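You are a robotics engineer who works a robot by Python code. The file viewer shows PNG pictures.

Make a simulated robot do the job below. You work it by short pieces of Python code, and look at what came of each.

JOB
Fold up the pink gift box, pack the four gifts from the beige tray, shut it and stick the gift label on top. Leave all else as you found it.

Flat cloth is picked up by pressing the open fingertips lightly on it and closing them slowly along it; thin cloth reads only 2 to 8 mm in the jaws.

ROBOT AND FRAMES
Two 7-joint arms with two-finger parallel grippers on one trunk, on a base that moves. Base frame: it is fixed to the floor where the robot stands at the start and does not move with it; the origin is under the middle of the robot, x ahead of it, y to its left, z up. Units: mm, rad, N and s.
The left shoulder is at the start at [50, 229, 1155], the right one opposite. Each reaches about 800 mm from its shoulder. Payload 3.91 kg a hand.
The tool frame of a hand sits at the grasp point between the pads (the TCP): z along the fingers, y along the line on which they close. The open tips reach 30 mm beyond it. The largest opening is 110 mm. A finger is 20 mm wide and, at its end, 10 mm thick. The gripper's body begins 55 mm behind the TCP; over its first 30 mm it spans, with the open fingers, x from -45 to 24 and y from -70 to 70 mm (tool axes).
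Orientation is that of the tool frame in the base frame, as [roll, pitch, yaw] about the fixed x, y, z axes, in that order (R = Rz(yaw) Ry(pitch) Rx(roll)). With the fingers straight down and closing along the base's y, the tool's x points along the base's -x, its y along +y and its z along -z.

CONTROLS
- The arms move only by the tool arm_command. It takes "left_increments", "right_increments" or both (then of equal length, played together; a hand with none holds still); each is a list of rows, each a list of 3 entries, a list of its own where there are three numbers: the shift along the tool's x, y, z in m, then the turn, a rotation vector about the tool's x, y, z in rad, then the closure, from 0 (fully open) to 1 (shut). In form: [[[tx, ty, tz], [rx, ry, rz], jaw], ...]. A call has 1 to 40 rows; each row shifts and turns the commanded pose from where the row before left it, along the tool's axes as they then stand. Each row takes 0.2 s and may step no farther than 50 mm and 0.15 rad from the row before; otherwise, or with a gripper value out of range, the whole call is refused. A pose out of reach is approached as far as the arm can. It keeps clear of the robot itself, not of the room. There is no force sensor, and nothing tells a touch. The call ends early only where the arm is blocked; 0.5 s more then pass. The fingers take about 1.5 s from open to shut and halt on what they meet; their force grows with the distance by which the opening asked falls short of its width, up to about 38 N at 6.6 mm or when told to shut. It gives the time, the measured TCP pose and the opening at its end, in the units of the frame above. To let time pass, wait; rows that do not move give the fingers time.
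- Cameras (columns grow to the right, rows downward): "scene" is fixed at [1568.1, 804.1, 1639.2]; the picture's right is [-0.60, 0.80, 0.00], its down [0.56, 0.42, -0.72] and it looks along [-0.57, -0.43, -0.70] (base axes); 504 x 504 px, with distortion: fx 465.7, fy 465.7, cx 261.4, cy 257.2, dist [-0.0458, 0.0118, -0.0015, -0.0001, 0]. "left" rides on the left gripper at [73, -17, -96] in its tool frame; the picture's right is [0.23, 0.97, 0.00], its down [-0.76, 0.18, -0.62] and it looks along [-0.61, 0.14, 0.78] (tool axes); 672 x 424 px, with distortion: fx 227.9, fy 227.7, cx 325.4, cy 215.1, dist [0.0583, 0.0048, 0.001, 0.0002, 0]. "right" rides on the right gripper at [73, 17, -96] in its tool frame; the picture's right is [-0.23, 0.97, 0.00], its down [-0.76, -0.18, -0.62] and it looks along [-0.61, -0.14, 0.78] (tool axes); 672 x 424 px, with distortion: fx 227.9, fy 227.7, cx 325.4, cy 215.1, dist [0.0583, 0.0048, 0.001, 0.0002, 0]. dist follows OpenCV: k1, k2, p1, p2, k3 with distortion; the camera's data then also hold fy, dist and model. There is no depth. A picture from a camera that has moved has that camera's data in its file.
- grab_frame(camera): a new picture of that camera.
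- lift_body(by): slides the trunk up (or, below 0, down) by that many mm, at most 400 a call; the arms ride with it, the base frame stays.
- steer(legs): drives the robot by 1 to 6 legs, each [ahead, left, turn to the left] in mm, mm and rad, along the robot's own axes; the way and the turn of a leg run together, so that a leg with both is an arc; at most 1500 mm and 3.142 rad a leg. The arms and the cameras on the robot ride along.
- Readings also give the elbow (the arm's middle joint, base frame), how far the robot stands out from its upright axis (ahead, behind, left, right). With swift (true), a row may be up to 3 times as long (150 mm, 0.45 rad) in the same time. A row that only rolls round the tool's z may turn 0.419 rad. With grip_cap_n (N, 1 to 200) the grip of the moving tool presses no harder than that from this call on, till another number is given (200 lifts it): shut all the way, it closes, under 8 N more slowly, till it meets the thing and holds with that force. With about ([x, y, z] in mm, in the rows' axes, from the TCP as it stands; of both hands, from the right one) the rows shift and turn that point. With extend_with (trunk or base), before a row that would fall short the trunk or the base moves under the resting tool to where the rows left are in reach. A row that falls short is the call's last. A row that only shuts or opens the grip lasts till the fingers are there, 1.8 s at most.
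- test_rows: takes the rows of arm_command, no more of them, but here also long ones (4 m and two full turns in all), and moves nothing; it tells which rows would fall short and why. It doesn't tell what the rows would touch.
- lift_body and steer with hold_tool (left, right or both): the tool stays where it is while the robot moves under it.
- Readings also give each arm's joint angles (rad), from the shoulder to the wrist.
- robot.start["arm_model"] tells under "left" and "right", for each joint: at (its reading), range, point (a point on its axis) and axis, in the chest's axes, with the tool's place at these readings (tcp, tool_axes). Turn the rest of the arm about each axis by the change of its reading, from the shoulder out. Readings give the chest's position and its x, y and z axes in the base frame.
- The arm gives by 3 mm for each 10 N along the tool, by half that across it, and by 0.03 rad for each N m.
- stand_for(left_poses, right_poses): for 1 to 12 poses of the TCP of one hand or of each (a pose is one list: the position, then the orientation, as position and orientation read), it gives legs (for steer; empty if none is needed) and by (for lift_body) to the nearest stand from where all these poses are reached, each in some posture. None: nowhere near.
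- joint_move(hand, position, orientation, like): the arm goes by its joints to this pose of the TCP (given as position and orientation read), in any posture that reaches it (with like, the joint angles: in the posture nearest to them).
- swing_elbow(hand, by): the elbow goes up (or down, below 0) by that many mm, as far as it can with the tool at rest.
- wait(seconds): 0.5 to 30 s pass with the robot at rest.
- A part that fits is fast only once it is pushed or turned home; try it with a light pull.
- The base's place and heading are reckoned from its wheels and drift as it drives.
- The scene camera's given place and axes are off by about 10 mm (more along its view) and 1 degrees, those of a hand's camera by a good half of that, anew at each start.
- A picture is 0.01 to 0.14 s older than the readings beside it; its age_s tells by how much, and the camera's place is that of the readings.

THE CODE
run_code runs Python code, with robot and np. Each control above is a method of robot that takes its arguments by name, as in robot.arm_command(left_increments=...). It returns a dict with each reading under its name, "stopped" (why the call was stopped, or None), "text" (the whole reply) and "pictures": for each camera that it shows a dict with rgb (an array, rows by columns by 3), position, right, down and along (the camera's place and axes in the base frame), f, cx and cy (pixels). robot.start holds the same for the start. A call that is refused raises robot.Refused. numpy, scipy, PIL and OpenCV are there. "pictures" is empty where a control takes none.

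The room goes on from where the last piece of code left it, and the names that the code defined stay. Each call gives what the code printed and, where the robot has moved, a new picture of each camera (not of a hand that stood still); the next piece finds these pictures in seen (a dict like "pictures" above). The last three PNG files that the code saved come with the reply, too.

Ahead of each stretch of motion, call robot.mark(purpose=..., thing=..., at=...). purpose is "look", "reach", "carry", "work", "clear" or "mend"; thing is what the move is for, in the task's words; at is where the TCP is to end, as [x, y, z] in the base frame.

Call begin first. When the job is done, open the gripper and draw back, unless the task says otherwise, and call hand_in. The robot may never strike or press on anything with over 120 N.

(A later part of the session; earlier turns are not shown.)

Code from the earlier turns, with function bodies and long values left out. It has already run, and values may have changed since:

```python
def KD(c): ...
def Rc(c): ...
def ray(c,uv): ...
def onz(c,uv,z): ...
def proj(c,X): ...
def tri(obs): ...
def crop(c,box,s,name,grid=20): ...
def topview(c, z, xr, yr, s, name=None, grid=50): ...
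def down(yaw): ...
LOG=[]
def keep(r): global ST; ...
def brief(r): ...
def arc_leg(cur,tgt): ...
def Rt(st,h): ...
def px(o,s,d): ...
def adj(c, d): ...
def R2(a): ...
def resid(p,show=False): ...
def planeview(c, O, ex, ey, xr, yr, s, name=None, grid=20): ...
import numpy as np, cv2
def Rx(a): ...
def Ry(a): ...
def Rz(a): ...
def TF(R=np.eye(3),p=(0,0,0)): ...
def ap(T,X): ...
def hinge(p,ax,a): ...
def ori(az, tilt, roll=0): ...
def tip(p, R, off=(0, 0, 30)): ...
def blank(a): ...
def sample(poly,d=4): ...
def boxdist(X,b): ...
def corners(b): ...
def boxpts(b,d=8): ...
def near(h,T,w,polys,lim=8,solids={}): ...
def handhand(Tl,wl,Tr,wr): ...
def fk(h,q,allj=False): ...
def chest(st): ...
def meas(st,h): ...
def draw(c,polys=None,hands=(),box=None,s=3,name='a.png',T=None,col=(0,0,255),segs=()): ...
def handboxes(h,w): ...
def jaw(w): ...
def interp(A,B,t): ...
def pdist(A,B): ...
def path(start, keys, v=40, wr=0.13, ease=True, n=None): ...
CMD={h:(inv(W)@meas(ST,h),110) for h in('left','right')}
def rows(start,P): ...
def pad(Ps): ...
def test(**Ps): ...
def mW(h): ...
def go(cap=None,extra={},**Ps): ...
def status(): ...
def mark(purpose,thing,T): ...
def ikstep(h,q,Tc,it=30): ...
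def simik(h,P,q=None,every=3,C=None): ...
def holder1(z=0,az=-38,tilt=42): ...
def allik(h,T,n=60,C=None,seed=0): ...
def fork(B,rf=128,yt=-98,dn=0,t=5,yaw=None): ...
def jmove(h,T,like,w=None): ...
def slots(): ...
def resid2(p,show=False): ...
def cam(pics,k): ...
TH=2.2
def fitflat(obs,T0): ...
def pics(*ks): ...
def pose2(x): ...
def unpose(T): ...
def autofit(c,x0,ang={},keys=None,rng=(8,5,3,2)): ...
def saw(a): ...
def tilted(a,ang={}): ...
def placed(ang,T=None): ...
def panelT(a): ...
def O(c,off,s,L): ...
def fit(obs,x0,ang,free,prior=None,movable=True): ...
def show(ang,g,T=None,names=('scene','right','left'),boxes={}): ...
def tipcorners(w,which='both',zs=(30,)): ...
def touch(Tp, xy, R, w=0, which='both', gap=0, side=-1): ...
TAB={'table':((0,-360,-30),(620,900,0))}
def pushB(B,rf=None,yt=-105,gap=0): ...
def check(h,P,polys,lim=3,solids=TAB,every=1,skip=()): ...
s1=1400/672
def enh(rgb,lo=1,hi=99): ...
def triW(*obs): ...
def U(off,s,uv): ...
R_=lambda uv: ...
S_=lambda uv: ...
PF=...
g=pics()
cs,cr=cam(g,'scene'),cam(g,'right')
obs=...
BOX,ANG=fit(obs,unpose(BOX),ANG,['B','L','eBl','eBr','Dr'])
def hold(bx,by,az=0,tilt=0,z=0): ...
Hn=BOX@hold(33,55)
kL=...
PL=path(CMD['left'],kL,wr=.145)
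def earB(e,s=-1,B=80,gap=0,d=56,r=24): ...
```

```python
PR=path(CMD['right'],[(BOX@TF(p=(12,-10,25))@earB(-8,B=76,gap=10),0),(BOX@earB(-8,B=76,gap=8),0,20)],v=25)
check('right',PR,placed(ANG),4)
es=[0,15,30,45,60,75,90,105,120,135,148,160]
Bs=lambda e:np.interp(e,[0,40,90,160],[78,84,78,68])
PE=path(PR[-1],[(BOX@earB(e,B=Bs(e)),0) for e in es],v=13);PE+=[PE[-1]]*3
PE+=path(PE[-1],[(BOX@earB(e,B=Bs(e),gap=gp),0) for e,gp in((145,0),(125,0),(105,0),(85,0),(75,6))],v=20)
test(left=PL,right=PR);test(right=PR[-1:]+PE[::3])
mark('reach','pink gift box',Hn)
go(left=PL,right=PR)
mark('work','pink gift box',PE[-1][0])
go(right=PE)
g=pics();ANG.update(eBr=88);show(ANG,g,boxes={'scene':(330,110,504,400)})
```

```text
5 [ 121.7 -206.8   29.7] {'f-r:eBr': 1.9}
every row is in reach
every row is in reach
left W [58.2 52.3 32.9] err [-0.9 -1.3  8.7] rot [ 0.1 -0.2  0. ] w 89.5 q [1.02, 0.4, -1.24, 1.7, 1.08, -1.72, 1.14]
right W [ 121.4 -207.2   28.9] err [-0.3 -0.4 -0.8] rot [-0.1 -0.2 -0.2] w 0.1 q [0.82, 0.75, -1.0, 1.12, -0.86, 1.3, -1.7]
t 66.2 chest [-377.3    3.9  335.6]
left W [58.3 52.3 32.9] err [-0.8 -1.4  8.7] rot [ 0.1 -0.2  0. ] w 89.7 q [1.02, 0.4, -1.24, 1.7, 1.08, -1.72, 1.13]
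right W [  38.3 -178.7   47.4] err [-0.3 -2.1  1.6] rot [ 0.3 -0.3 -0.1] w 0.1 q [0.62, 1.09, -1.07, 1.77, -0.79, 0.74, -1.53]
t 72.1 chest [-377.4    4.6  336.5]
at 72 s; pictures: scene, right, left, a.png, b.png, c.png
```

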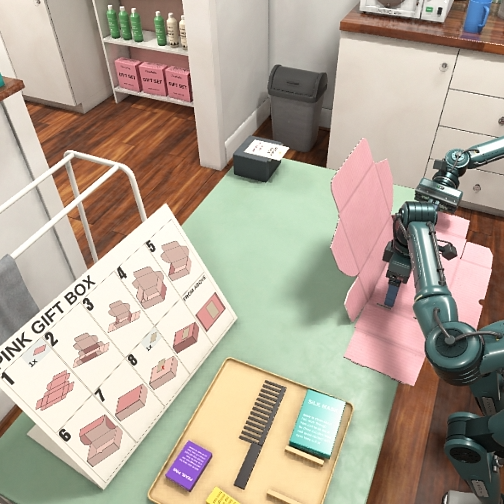

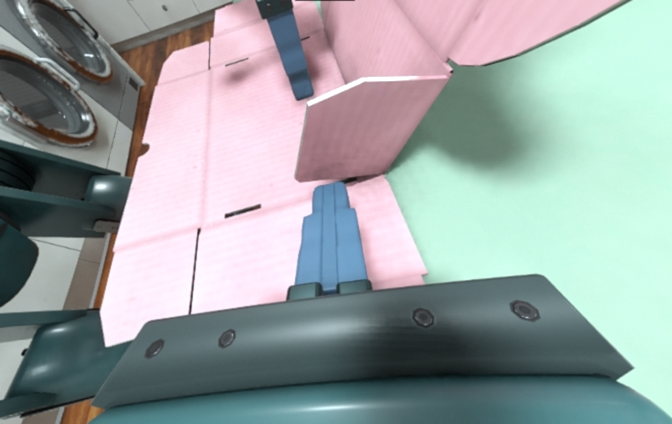

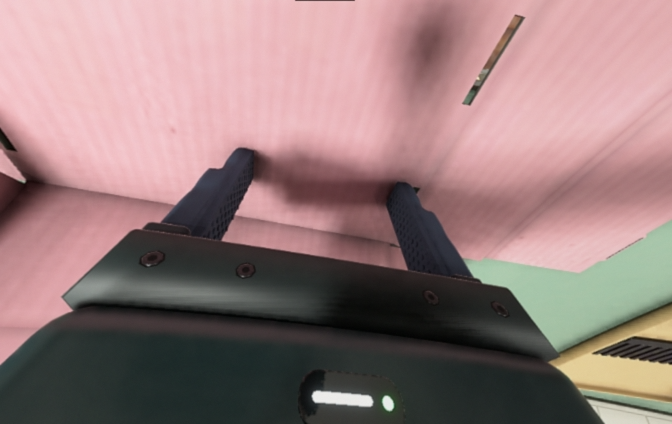

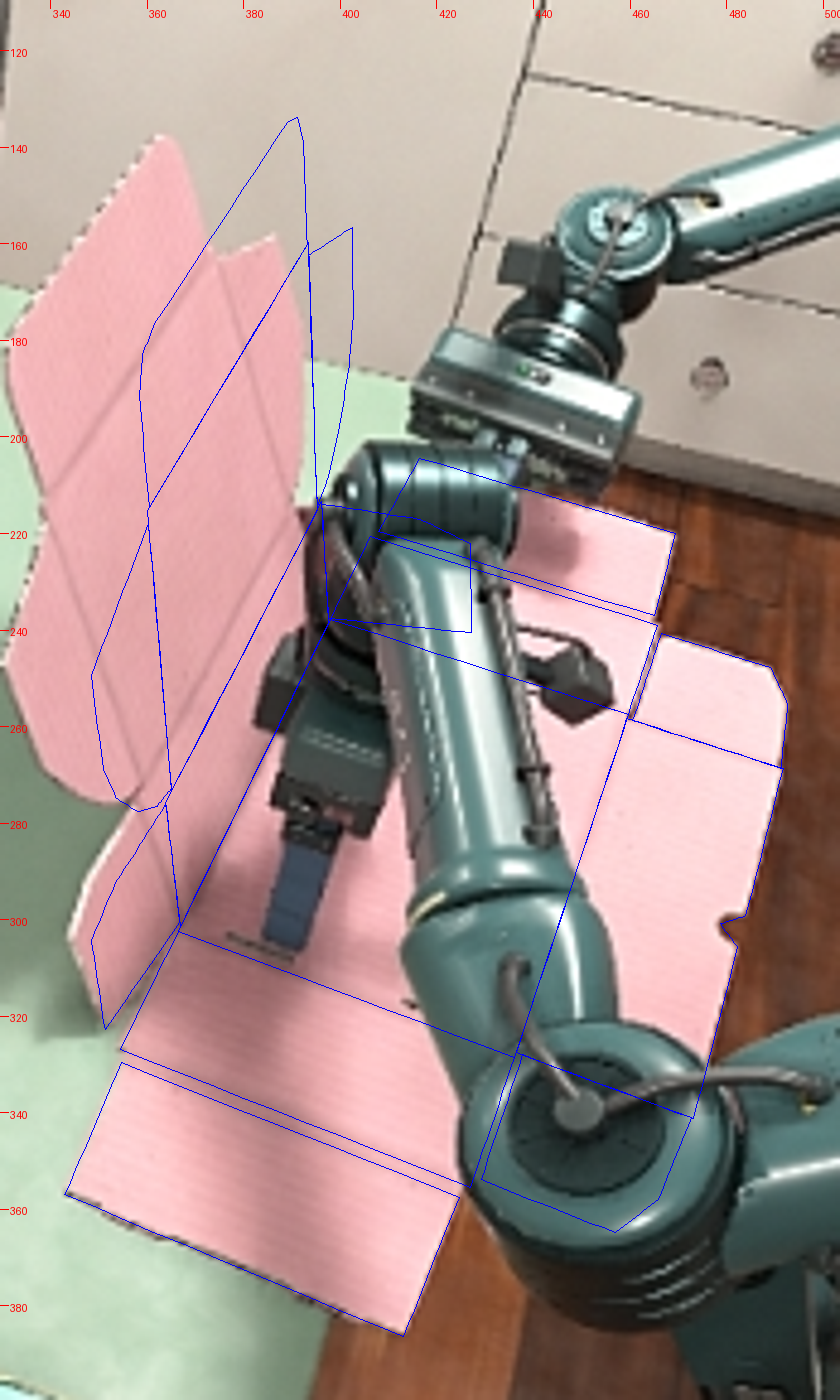

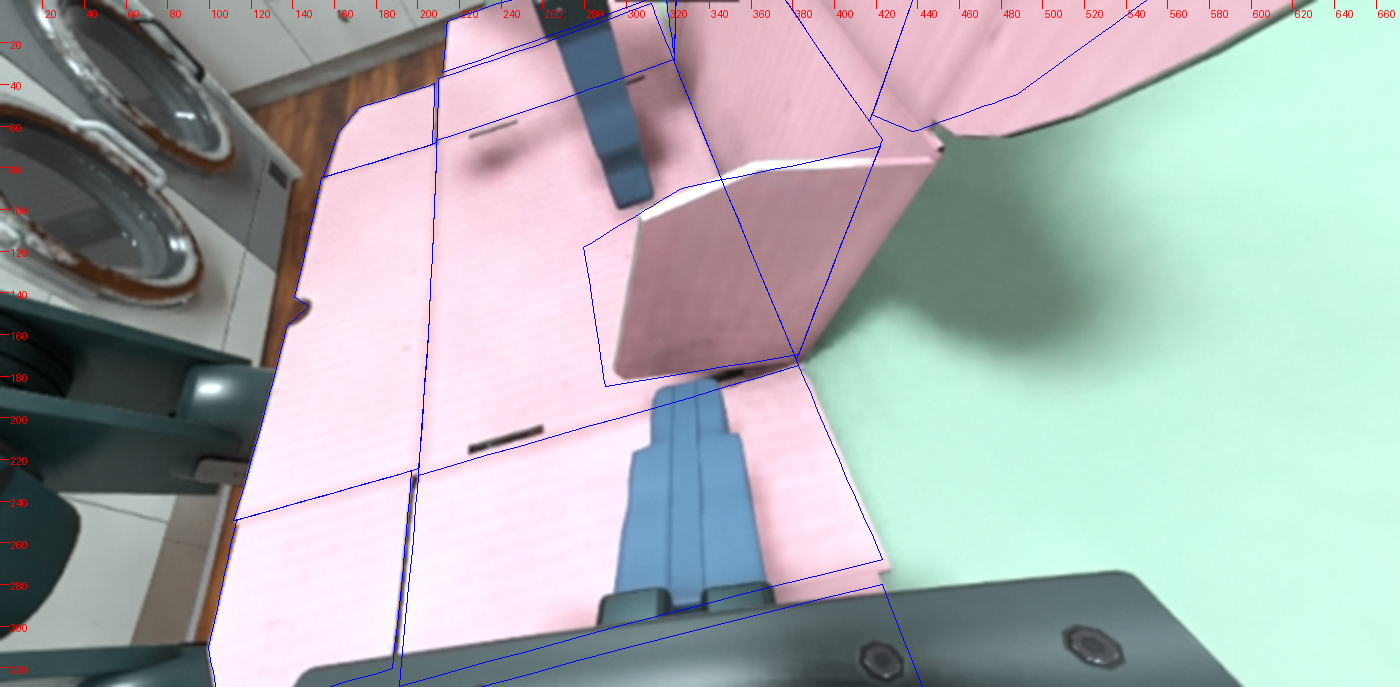

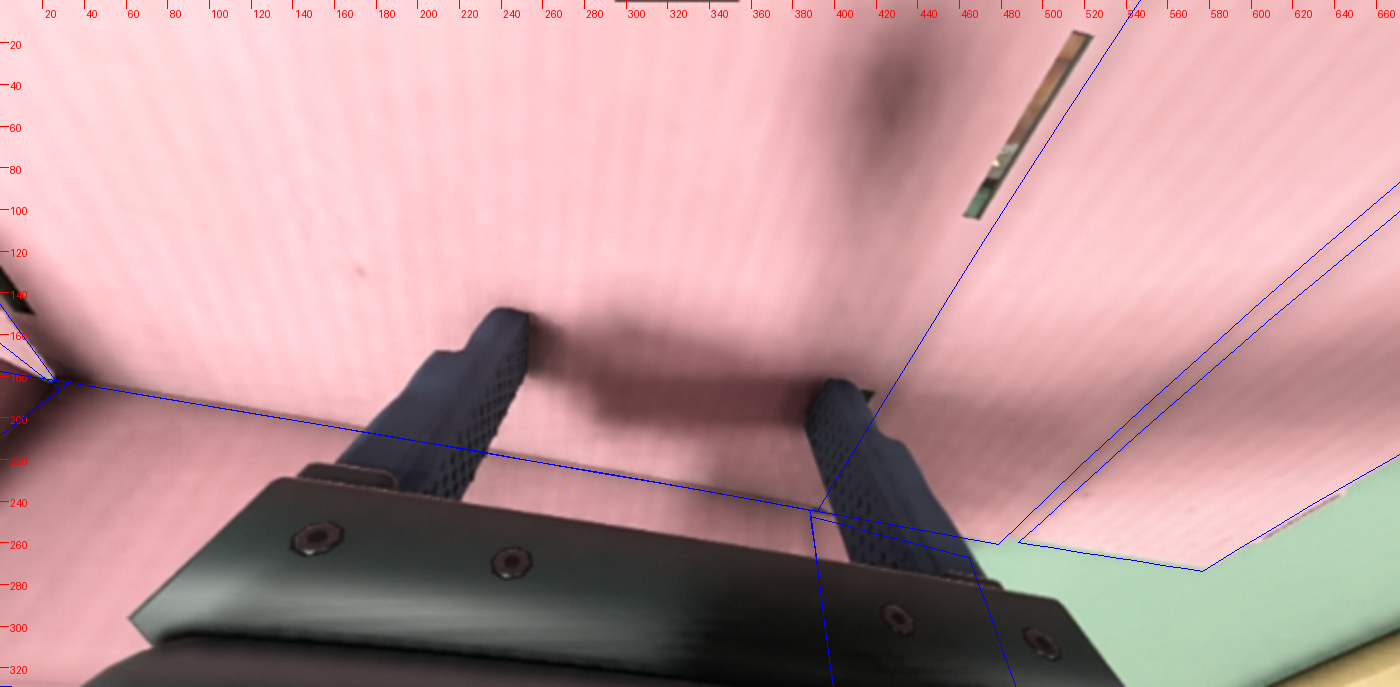

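```python
print([(r['time'],list(r['pictures'])) for r in LOG[-8:]])
cs,cr=cam(g,'scene'),cam(g,'right')
obs=O(cs,(330,110),1400/290,[('Il',(73,283),(64,1194)),('Il',(-73,283),(404,1334)),('eFr',(-138.6,-194.5),(772,667)),('Ir',(-73,-283),(675,533)),('Dr',(281,-184),(275,236)),('L',(305,-112),(222,260)),('eBl',(138.6,194.5),(68,938)),('L',(311.5,111),(45,505))])
obs+=O(cr,(0,0),s1,[('base',(-25.6,-116.8,TH),(543,429)),('base',(-57.8,-116.8,TH),(469,450)),('B',(157.5,-112),(932,130)),('eBr',(138.6,-194.5,0),(643,220)),('eBr',(151.4,-169.6,0),(752,171)),('eBr',(82,-194.5,0),(616,378))])
BOX,ANG=fit(obs,unpose(BOX),ANG,['B','L','eBl','eBr','Dr'])
for i,r in enumerate(LOG[-3:-1]):
    if 'scene' in r['pictures']: draw(cam(r['pictures'],'scene'),placed(dict(ANG,B=76)),box=(300,110,504,400),s=3.5,name='ab'[i]+'.png')
```

```text
[(49.0, []), (52.8, []), (56.1, []), (57.0, []), (60.0, []), (62.2, []), (66.2, []), (72.1, [])]
pose [22.5 -0.8 -4.6] {'B': 65.3, 'L': 0.8, 'eBl': -7.2, 'eBr': 83.3, 'Dr': -0.9} 
res [ 0.1 -1.2 -0.4 -0.7 -0.5 -0.4  0.1 -0.2 -0.1 -1.8 -0.4 -1.1  0.1 -0.4  0.2 -0.7  0.2  0.1 -0.4  0.3 -1.3 -1.6 -0.7 -0.1  2.9 -2.1 -1.   1.5]
at 72 s; pictures: none, as the robot has not moved
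```

```python
def nudgeB(B,s=-1,e=84,gap=0,az=66,p=20):
    n='r' if s<0 else 'l'
    pt=ap(panelT({'B':B,'eB'+n:e})['eB'+n],(79+66,s*182,TH/2))
    return tip(pt+[0,0,gap+1],ori(-s*az,90-p,180),(-10,0,20))
for B,gp in((65,10),(65,0),(75,0),(88,0)):
    print(B,nudgeB(B,gap=gp)[:3,3],near('right',BOX@nudgeB(B,gap=gp),0,placed(dict(ANG,B=B)),8,TAB),handhand(CMD['left'][0],90,BOX@nudgeB(B),0))
def pushF(F,r=58,yt=-96,gap=0):
    p=np.interp(F,[0,45,90,120,150],[-14,0,14,26,36]);az=np.interp(F,[0,40,90,150],[70,56,50,52])
    return touch(panelT({'F':F})['F'],(-79-r,yt),ori(az,90-p,180),gap=gap)
for F in(0,15,30,45,60,75,90,105,120,135,146):
    print(F,pushF(F)[:3,3],near('right',BOX@pushF(F),0,placed(dict(ANG,F=F,B=76)),7,TAB),handhand(CMD['left'][0],90,BOX@pushF(F),0),near('left',mW('left'),90,{k:v for k,v in placed({'F':F}).items() if 'F' in k},15))
```

```text
65 [  44.8 -140.5  114.2] {'f+t:eBr': 7.9} 96.8
65 [  44.8 -140.5  104.2] {'f+t:eBr': -1.0, 'f-t:eBr': 1.0} 96.8
75 [  30.3 -140.5   98. ] {'f+t:eBr': -1.7, 'f-t:eBr': 1.0} 96.8
88 [  13.4 -140.5   86.4] {'f+t:eBr': -3.0, 'f-t:eBr': 1.0} 96.8
0 [-147.  -123.4  -17. ] {'f+t:F': 1.2, 'f-t:F': 1.2, 'f+t:eFr': 5.8, 'f-t:eFr': 6.6} 169.5 {}
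15 [-151.  -122.8   -1.1] {'f+t:F': 2.0, 'f-t:F': 3.9, 'f+t:eFr': 6.3, 'body:eFr': 1.5} 161.9 {}
30 [-151.3 -121.8   15.7] {'f+t:F': 1.9, 'f-t:F': 5.5, 'body:eFr': 4.1} 153.2 {}
45 [-146.9 -120.7   32.2] {'f+t:F': 2.0} 142.7 {}
60 [-137.4 -120.1   47. ] {'f+t:F': 2.3} 131.4 {}
75 [-124.1 -119.3   58.8] {'f+t:F': 1.8} 120.9 {}
90 [-108.  -118.3   66.4] {'f+t:F': 1.3} 112.6 {}
105 [ -90.5 -117.8   69.7] {'f+t:F': 1.3} 108.5 {}
120 [ -75.6 -117.    69.4] {'f+t:F': 1.9} 104.2 {}
135 [ -61.4 -116.1   64.9] {'f+t:F': 2.2, 'f-t:F': 6.8} 96.6 {}
146 [ -51.9 -115.4   59.2] {'f+t:F': 2.0, 'f-t:F': 5.7} 93.4 {}
at 72 s; pictures: none, as the robot has not moved
```

```python
T0=CMD['right'][0]
k1=[(TF(p=(0,-6,45))@T0,0),(BOX@TF(p=(-6,-22,0))@nudgeB(65,gap=16),0),(BOX@nudgeB(65,gap=8),0,20),(BOX@nudgeB(66,gap=1),0,10),(BOX@nudgeB(77,gap=1),0,10),(BOX@nudgeB(88,gap=3),0,10)]
P1=path(CMD['right'],k1,v=30)
under=lambda d,gap:BOX@pushF(0,gap=gap)@TF(p=(0,0,-d))
k2=[(BOX@nudgeB(77,gap=5),0,12),(BOX@TF(p=(-10,-25,0))@nudgeB(75,gap=16),0,20),(BOX@tip((-110,-215,55),ori(70,85,180)),0),(BOX@tip((-160,-212,10),ori(70,98,180)),0),(under(115,12),0),(under(0,10),0,30)]
P2=path(P1[-1],k2,v=40)
check('right',P1[:5],placed(ANG),3);check('right',P2[3:],placed(dict(ANG,B=76)),5)
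PFo=path(P2[-1],[(BOX@pushF(f),0) for f in(0,15,30,45,60,75,90,105,120,138)],v=12)
test(right=(P1+P2+PFo)[::2])
mark('work','pink gift box',P1[-1][0]);go(right=P1)
mark('reach','pink gift box',P2[-1][0]);go(right=P2)
g=pics();ANG.update(B=76);show(ANG,g,boxes={'scene':(330,110,504,400)})
```

```text
every row is in reach
left W [58.3 52.3 32.9] err [-0.8 -1.4  8.7] rot [-0.1 -0.3 -0. ] w 89.7 q [1.02, 0.4, -1.24, 1.7, 1.07, -1.72, 1.13]
right W [  24.9 -142.3   92.1] err [ 0.3 -0.4  2.7] rot [ 0.1 -0.5 -0.1] w 0.1 q [0.67, 1.2, -1.2, 2.12, -1.06, 0.2, -1.09]
t 74.5 chest [-376.7    4.3  335.3]
left W [58.4 52.3 32.9] err [-0.7 -1.4  8.7] rot [-0.1 -0.3 -0. ] w 89.7 q [1.02, 0.4, -1.24, 1.7, 1.08, -1.72, 1.14]
right W [-133.2 -111.2  -25.2] err [0.7 0.8 1.8] rot [-0.1 -0.3 -0.2] w 0.1 q [-0.35, 0.74, -0.64, 1.72, -0.23, 0.94, -2.64]
t 78.3 chest [-376.6    3.5  335.4]
at 78 s; pictures: scene, right, a.png, b.png, c.png
```

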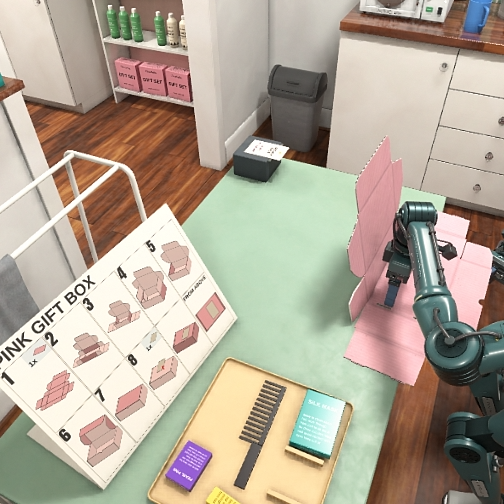

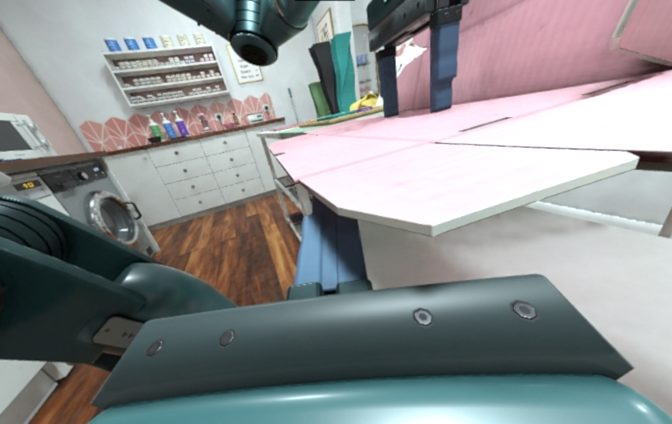

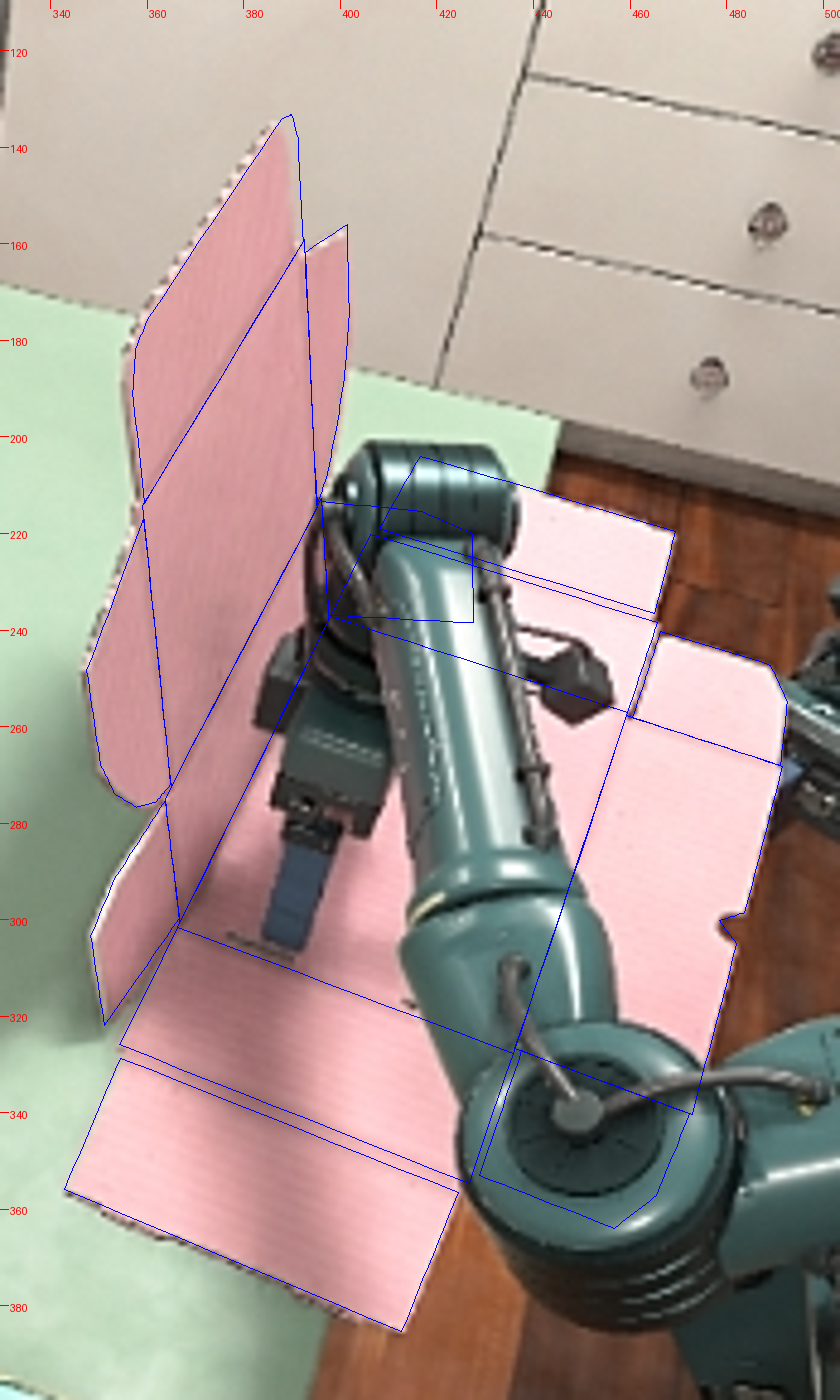

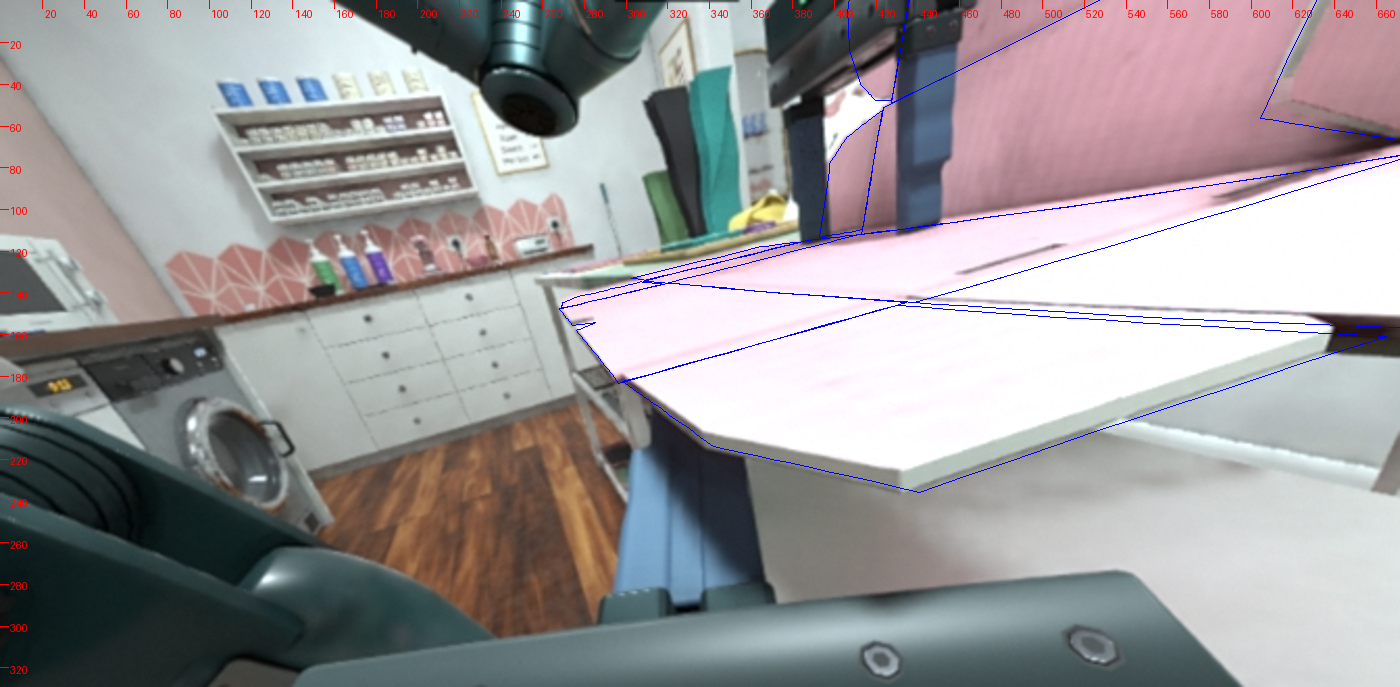

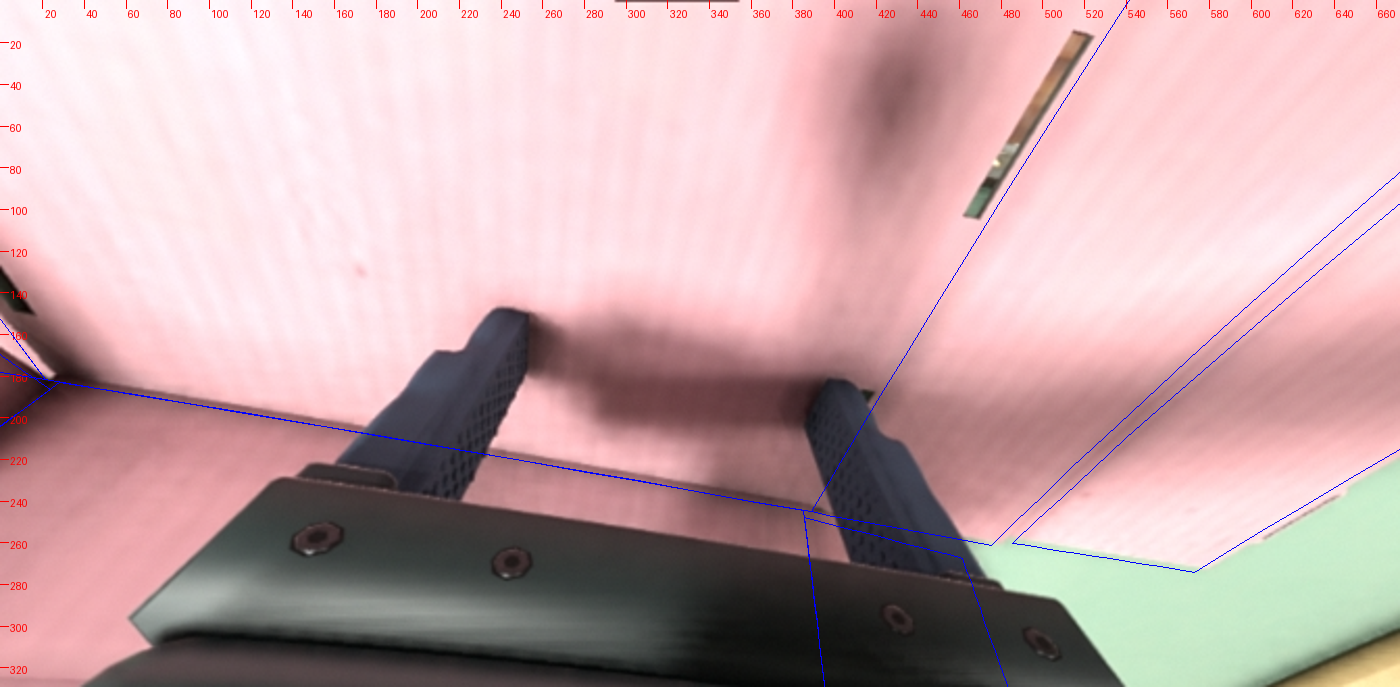

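```python
mark('work','pink gift box',PFo[-1][0]);go(right=PFo)
g=pics();ANG.update(B=75,F=137);show(ANG,g,boxes={'scene':(330,110,504,400)})
```

```text
left W [61.2 52.3 33. ] err [ 2.1 -1.3  8.8] rot [ 0.1 -0.6  0.8] w 89.4 q [1.02, 0.4, -1.24, 1.7, 1.07, -1.72, 1.15]
right W [ -48.5 -110.4   66.8] err [-3.2  1.2  3.2] rot [ 0.1 -0.2  0.3] w 0.1 q [0.17, 1.07, -0.88, 2.45, 0.34, -0.62, -2.64]
t 81.7 chest [-377.     3.9  335.7]
at 82 s; pictures: scene, right, a.png, b.png, c.png
```

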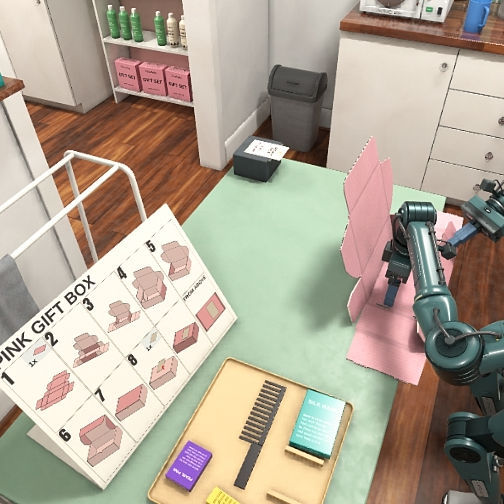

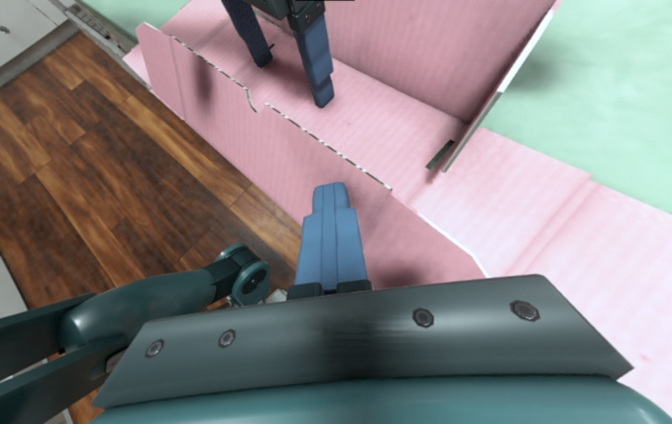

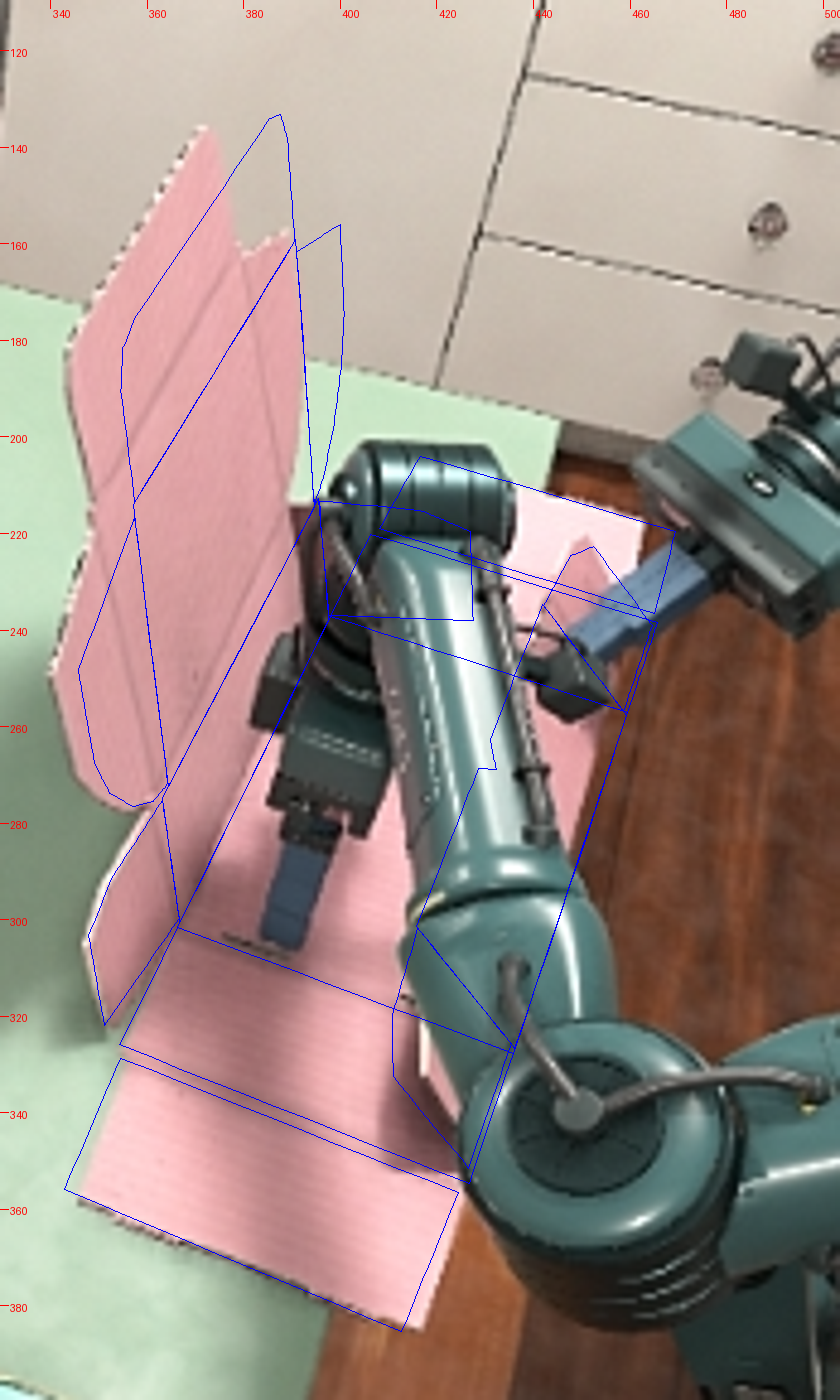

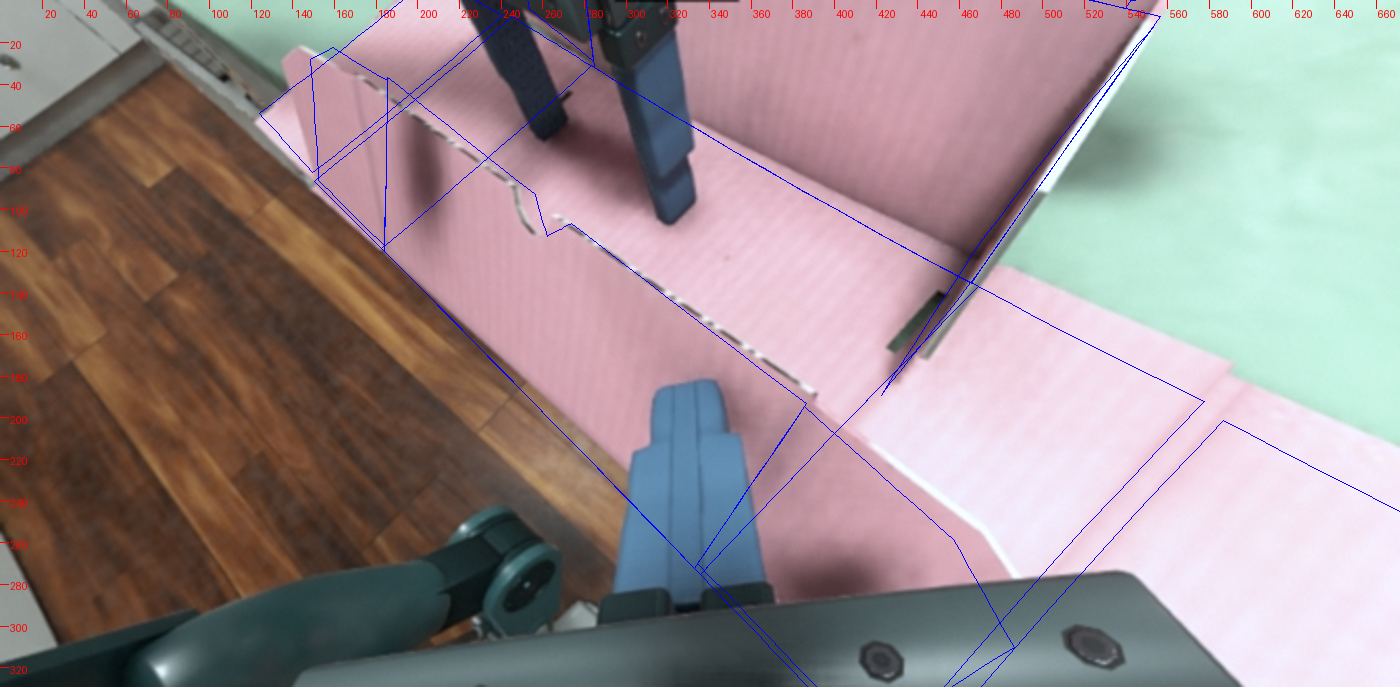

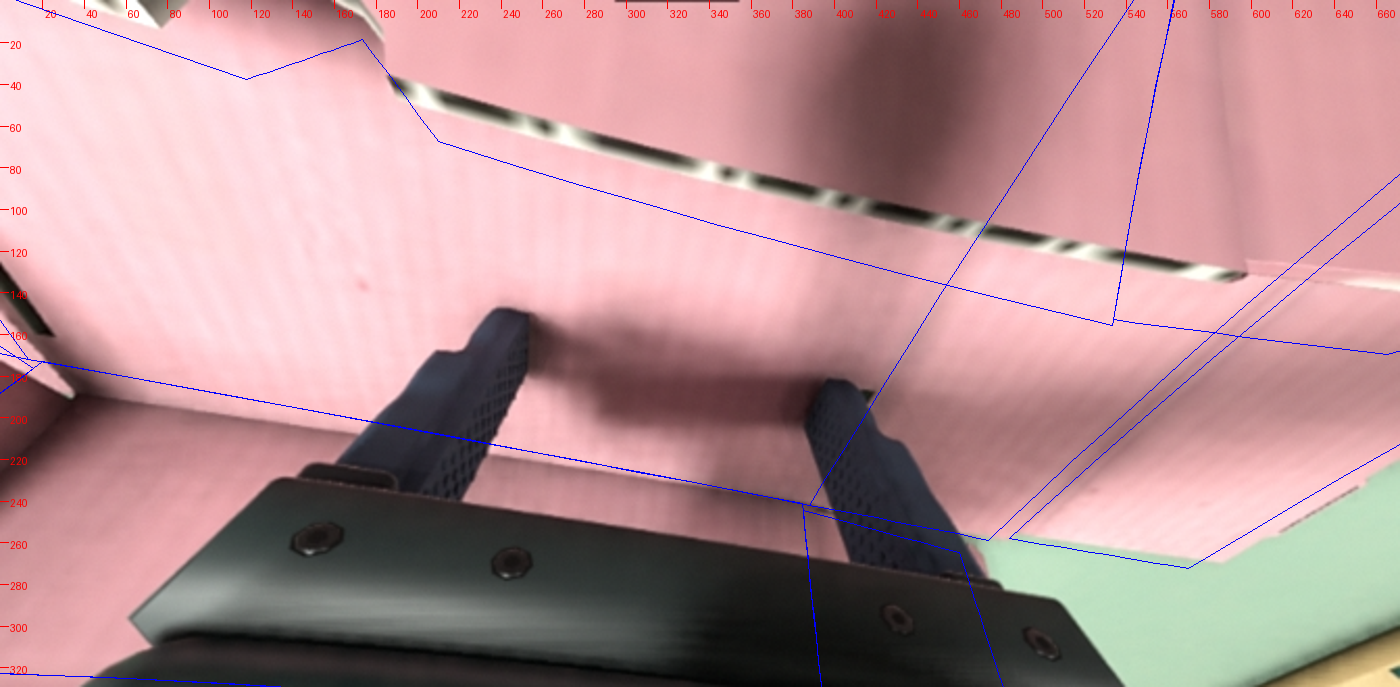

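```python
cs,cr,cl=cam(g,'scene'),cam(g,'right'),cam(g,'left')
obs=O(cs,(330,110),1400/290,[('Il',(73,283),(78,1202)),('Il',(-73,283),(424,1330)),('Ir',(-73,-283),(645,522)),('Dr',(281,-184),(288,229)),('L',(305,-112),(242,256)),('eBl',(138.6,194.5),(83,942)),('Dl',(281,184),(49,678))])
obs+=O(cr,(0,0),s1,[('base',(25.6,-116.8,TH),(892,350)),('base',(57.8,-116.8,TH),(942,294)),('Sr',(79,-203,TH),(1232,362)),('F',(-157,-120),(814,394)),('F',(-157,-11),(556,217)),('F',(-157,11),(514,186)),('eFl',(-138.6,194.5),(284,60)),('eFr',(-151.4,-169.6),(985,530)),('eBr',(82,-194.5),(925,358))])
obs+=O(cl,(0,0),s1,[('F',(-157,11),(392,83)),('F',(-157,120),(1245,274)),('Il',(73,283,TH),(1222,562))])
BOX,ANG=fit(obs,unpose(BOX),dict(ANG,F=125),['B','L','F','eFr','eFl','eBr'])
print(near('right',mW('right'),0,placed(ANG),7,TAB))
```

```text
pose [27.9 -0.7 -1.7] {'B': 68.9, 'L': 4.9, 'F': 126.0, 'eFr': -0.9, 'eFl': 2.2, 'eBr': 80.2} 
res [ 0.5  0.2  0.3  0.5 -0.8 -0.7 -1.  -0.9  0.1 -0.4 -0.6  1.3  0.5  0.6 -1.5 -1.1 -1.  -1.8 -0.2  0.8 -0.6 -1.9 -2.5 -2.3 -1.5 -0.8 -0.1  0.4 -1.8 -0.5 -0.1
  0.1 -2.7  0.  -4.3 -0.6 -1.2 -1.1]
{'f+t:F': 3.0}
at 82 s; pictures: none, as the robot has not moved
```

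```python
def earF(e,s=-1,F=66,gap=0,d=56,r=24,ps=(14,26,42,50)):
    n='r' if s<0 else 'l'
    az=np.interp(e,[0,60,110,170],[62,80,92,100]);p=np.interp(e,[0,60,110,170],ps)
    return touch(panelT({'F':F,'eF'+n:e})['eF'+n],(-79-r,s*(120+d)),ori(-s*az,90-p,180),gap=gap)
Fs=lambda e:np.interp(e,[0,30,90,170],[68,76,66,54])
ANG.update(B=70,L=2,eFl=0,eFr=0)
for e in(0,20,45,70,90,110,130,150,170):
    T=BOX@earF(e,F=Fs(e))
    print(e,T[:3,3],near('right',T,0,placed(dict(ANG,F=Fs(e),eFr=e)),8,TAB),handhand(CMD['left'][0],90,T,0))
PB1=path(CMD['right'],[(BOX@pushF(f),0) for f in(120,100,80,62,54)],v=22)
PB2=path(PB1[-1],[(BOX@earF(0,F=66,gap=12),0)],v=30)
check('right',PB2,placed(dict(ANG,F=66)),4)
es=[0,15,30,45,60,75,90,105,120,135,150,162,170]
PE=path(PB2[-1],[(BOX@earF(e,F=Fs(e)),0) for e in es],v=13);PE+=[PE[-1]]*2
PE+=path(PE[-1],[(BOX@earF(e,F=Fs(e),gap=gp),0) for e,gp in((150,0),(125,0),(105,0),(85,0),(76,6))],v=20)
test(right=(PB1+PB2+PE)[::2])
```

```text
0 [ -92.8 -198.9   25.4] {'f+t:eFr': 2.0} 197.7
20 [ -67.9 -201.4   35.4] {'f+t:eFr': 1.8} 185.7
45 [ -40.2 -192.9   44.9] {'f+t:eFr': 1.6, 'f-t:eFr': 6.1} 165.6
70 [ -21.9 -172.7   55.7] {'f+t:eFr': 2.1, 'f-t:eFr': 3.6} 139.4
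90 [ -15.5 -151.3   63.3] {'f+t:eFr': 1.6, 'f-t:eFr': 1.2} 117.1
110 [ -15.5 -131.1   67.8] {'f+t:eFr': 4.0, 'f-t:eFr': 1.4} 99.2
130 [ -22.4 -111.7   67.5] {'f+t:eFr': 6.2, 'f-t:eFr': 1.2} 86.5
150 [-34.6 -94.9  62.7] {'f+t:eFr': 7.7, 'f-t:eFr': 1.7} 83.1
170 [-48.6 -84.   55. ] {'f-t:eFr': 1.7} 71.3
every row is in reach
at 82 s; pictures: scene
```

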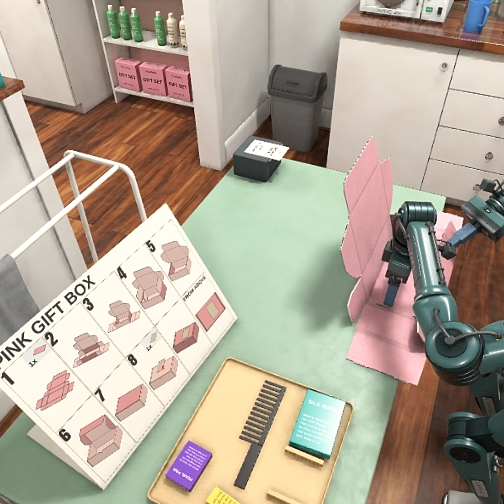

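```python
mark('reach','pink gift box',PB2[-1][0]);go(right=PB1+PB2)
g=pics();ANG.update(F=66);show(ANG,g,names=('scene','right'),boxes={'scene':(330,110,504,400)})
```

```text
left W [61.2 52.3 33. ] err [ 2.1 -1.3  8.8] rot [ 0.1 -0.5  0.8] w 89.4 q [1.02, 0.4, -1.24, 1.7, 1.07, -1.72, 1.14]
right W [-105.3 -199.4   21. ] err [-0.8 -0.9  1.4] rot [-0.3 -0.  -0.2] w 0.1 q [-0.62, 1.23, -0.3, 2.13, -0.16, 0.42, -2.4]
t 84.2 chest [-376.7    3.7  335.6]
at 84 s; pictures: scene, right, a.png, b.png
```

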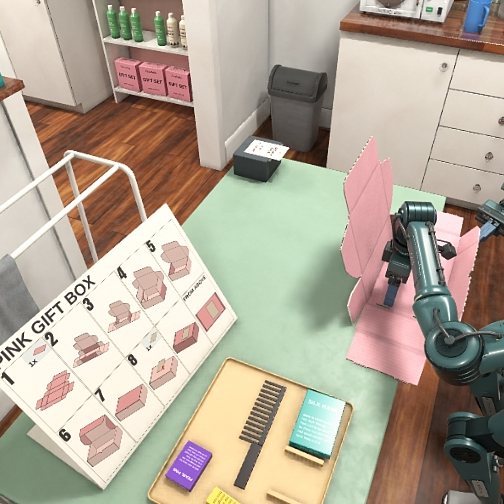

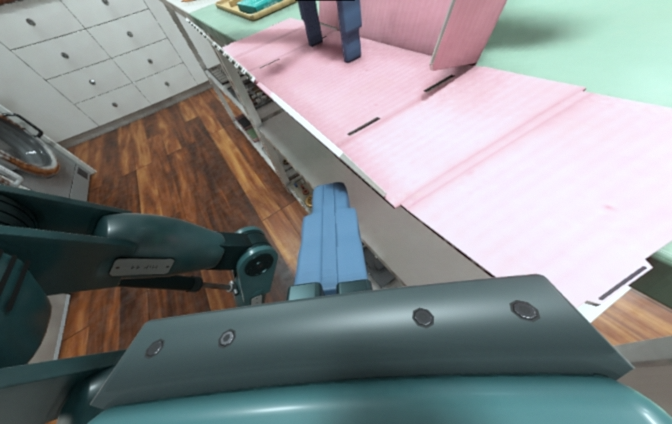

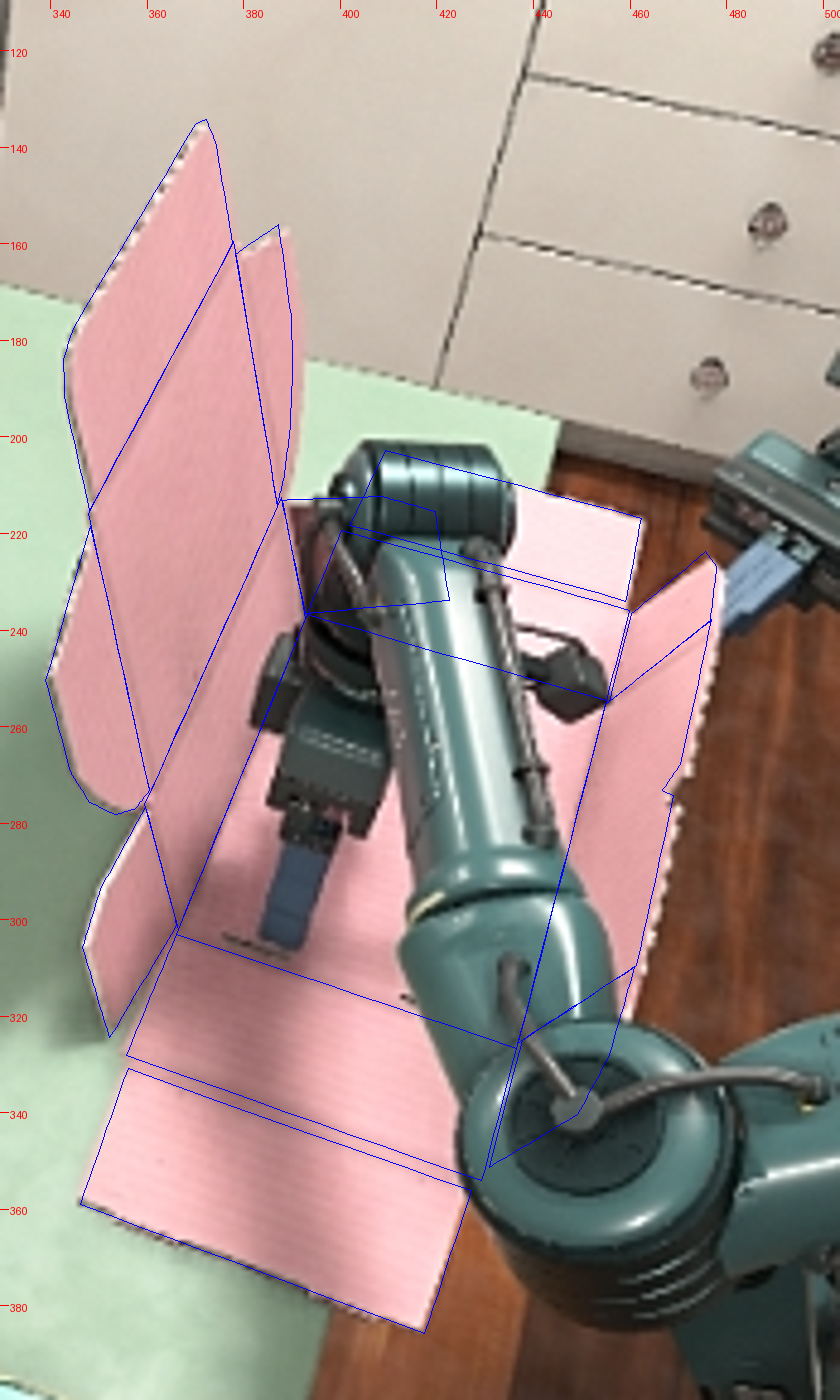

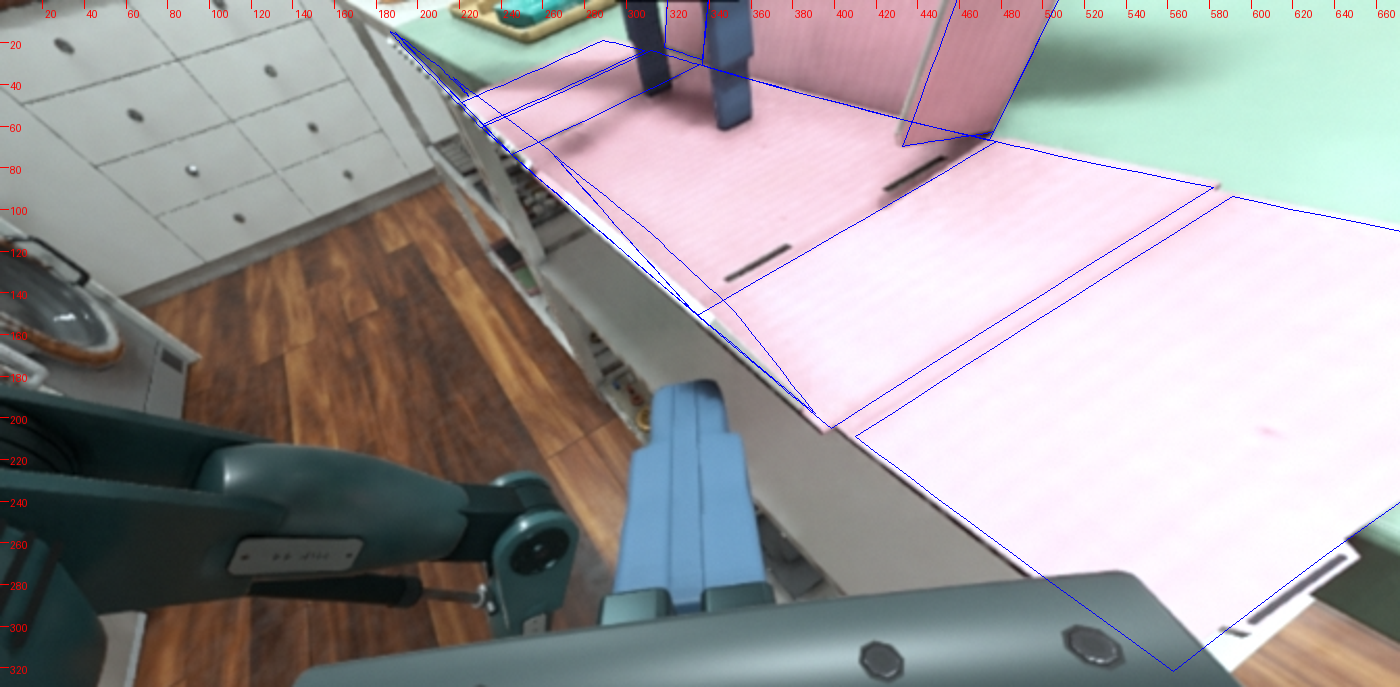

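```python
mark('work','pink gift box',PE[-1][0]);go(right=PE)
g=pics();ANG.update(F=58,eFr=88);show(ANG,g,names=('scene','right'),boxes={'scene':(330,110,504,400)})
```

```text
left W [61.1 52.3 33. ] err [ 2.  -1.3  8.8] rot [ 0.1 -0.5  0.8] w 89.5 q [1.02, 0.4, -1.24, 1.7, 1.07, -1.72, 1.14]
right W [ -20.7 -172.1   59.2] err [-0.1  0.1  1.5] rot [-0.2 -0.4 -0.2] w 0.1 q [0.51, 1.22, -0.97, 2.03, -1.06, 0.72, -1.27]
t 90.3 chest [-376.7    3.7  335.2]
at 90 s; pictures: scene, right, a.png, b.png
```

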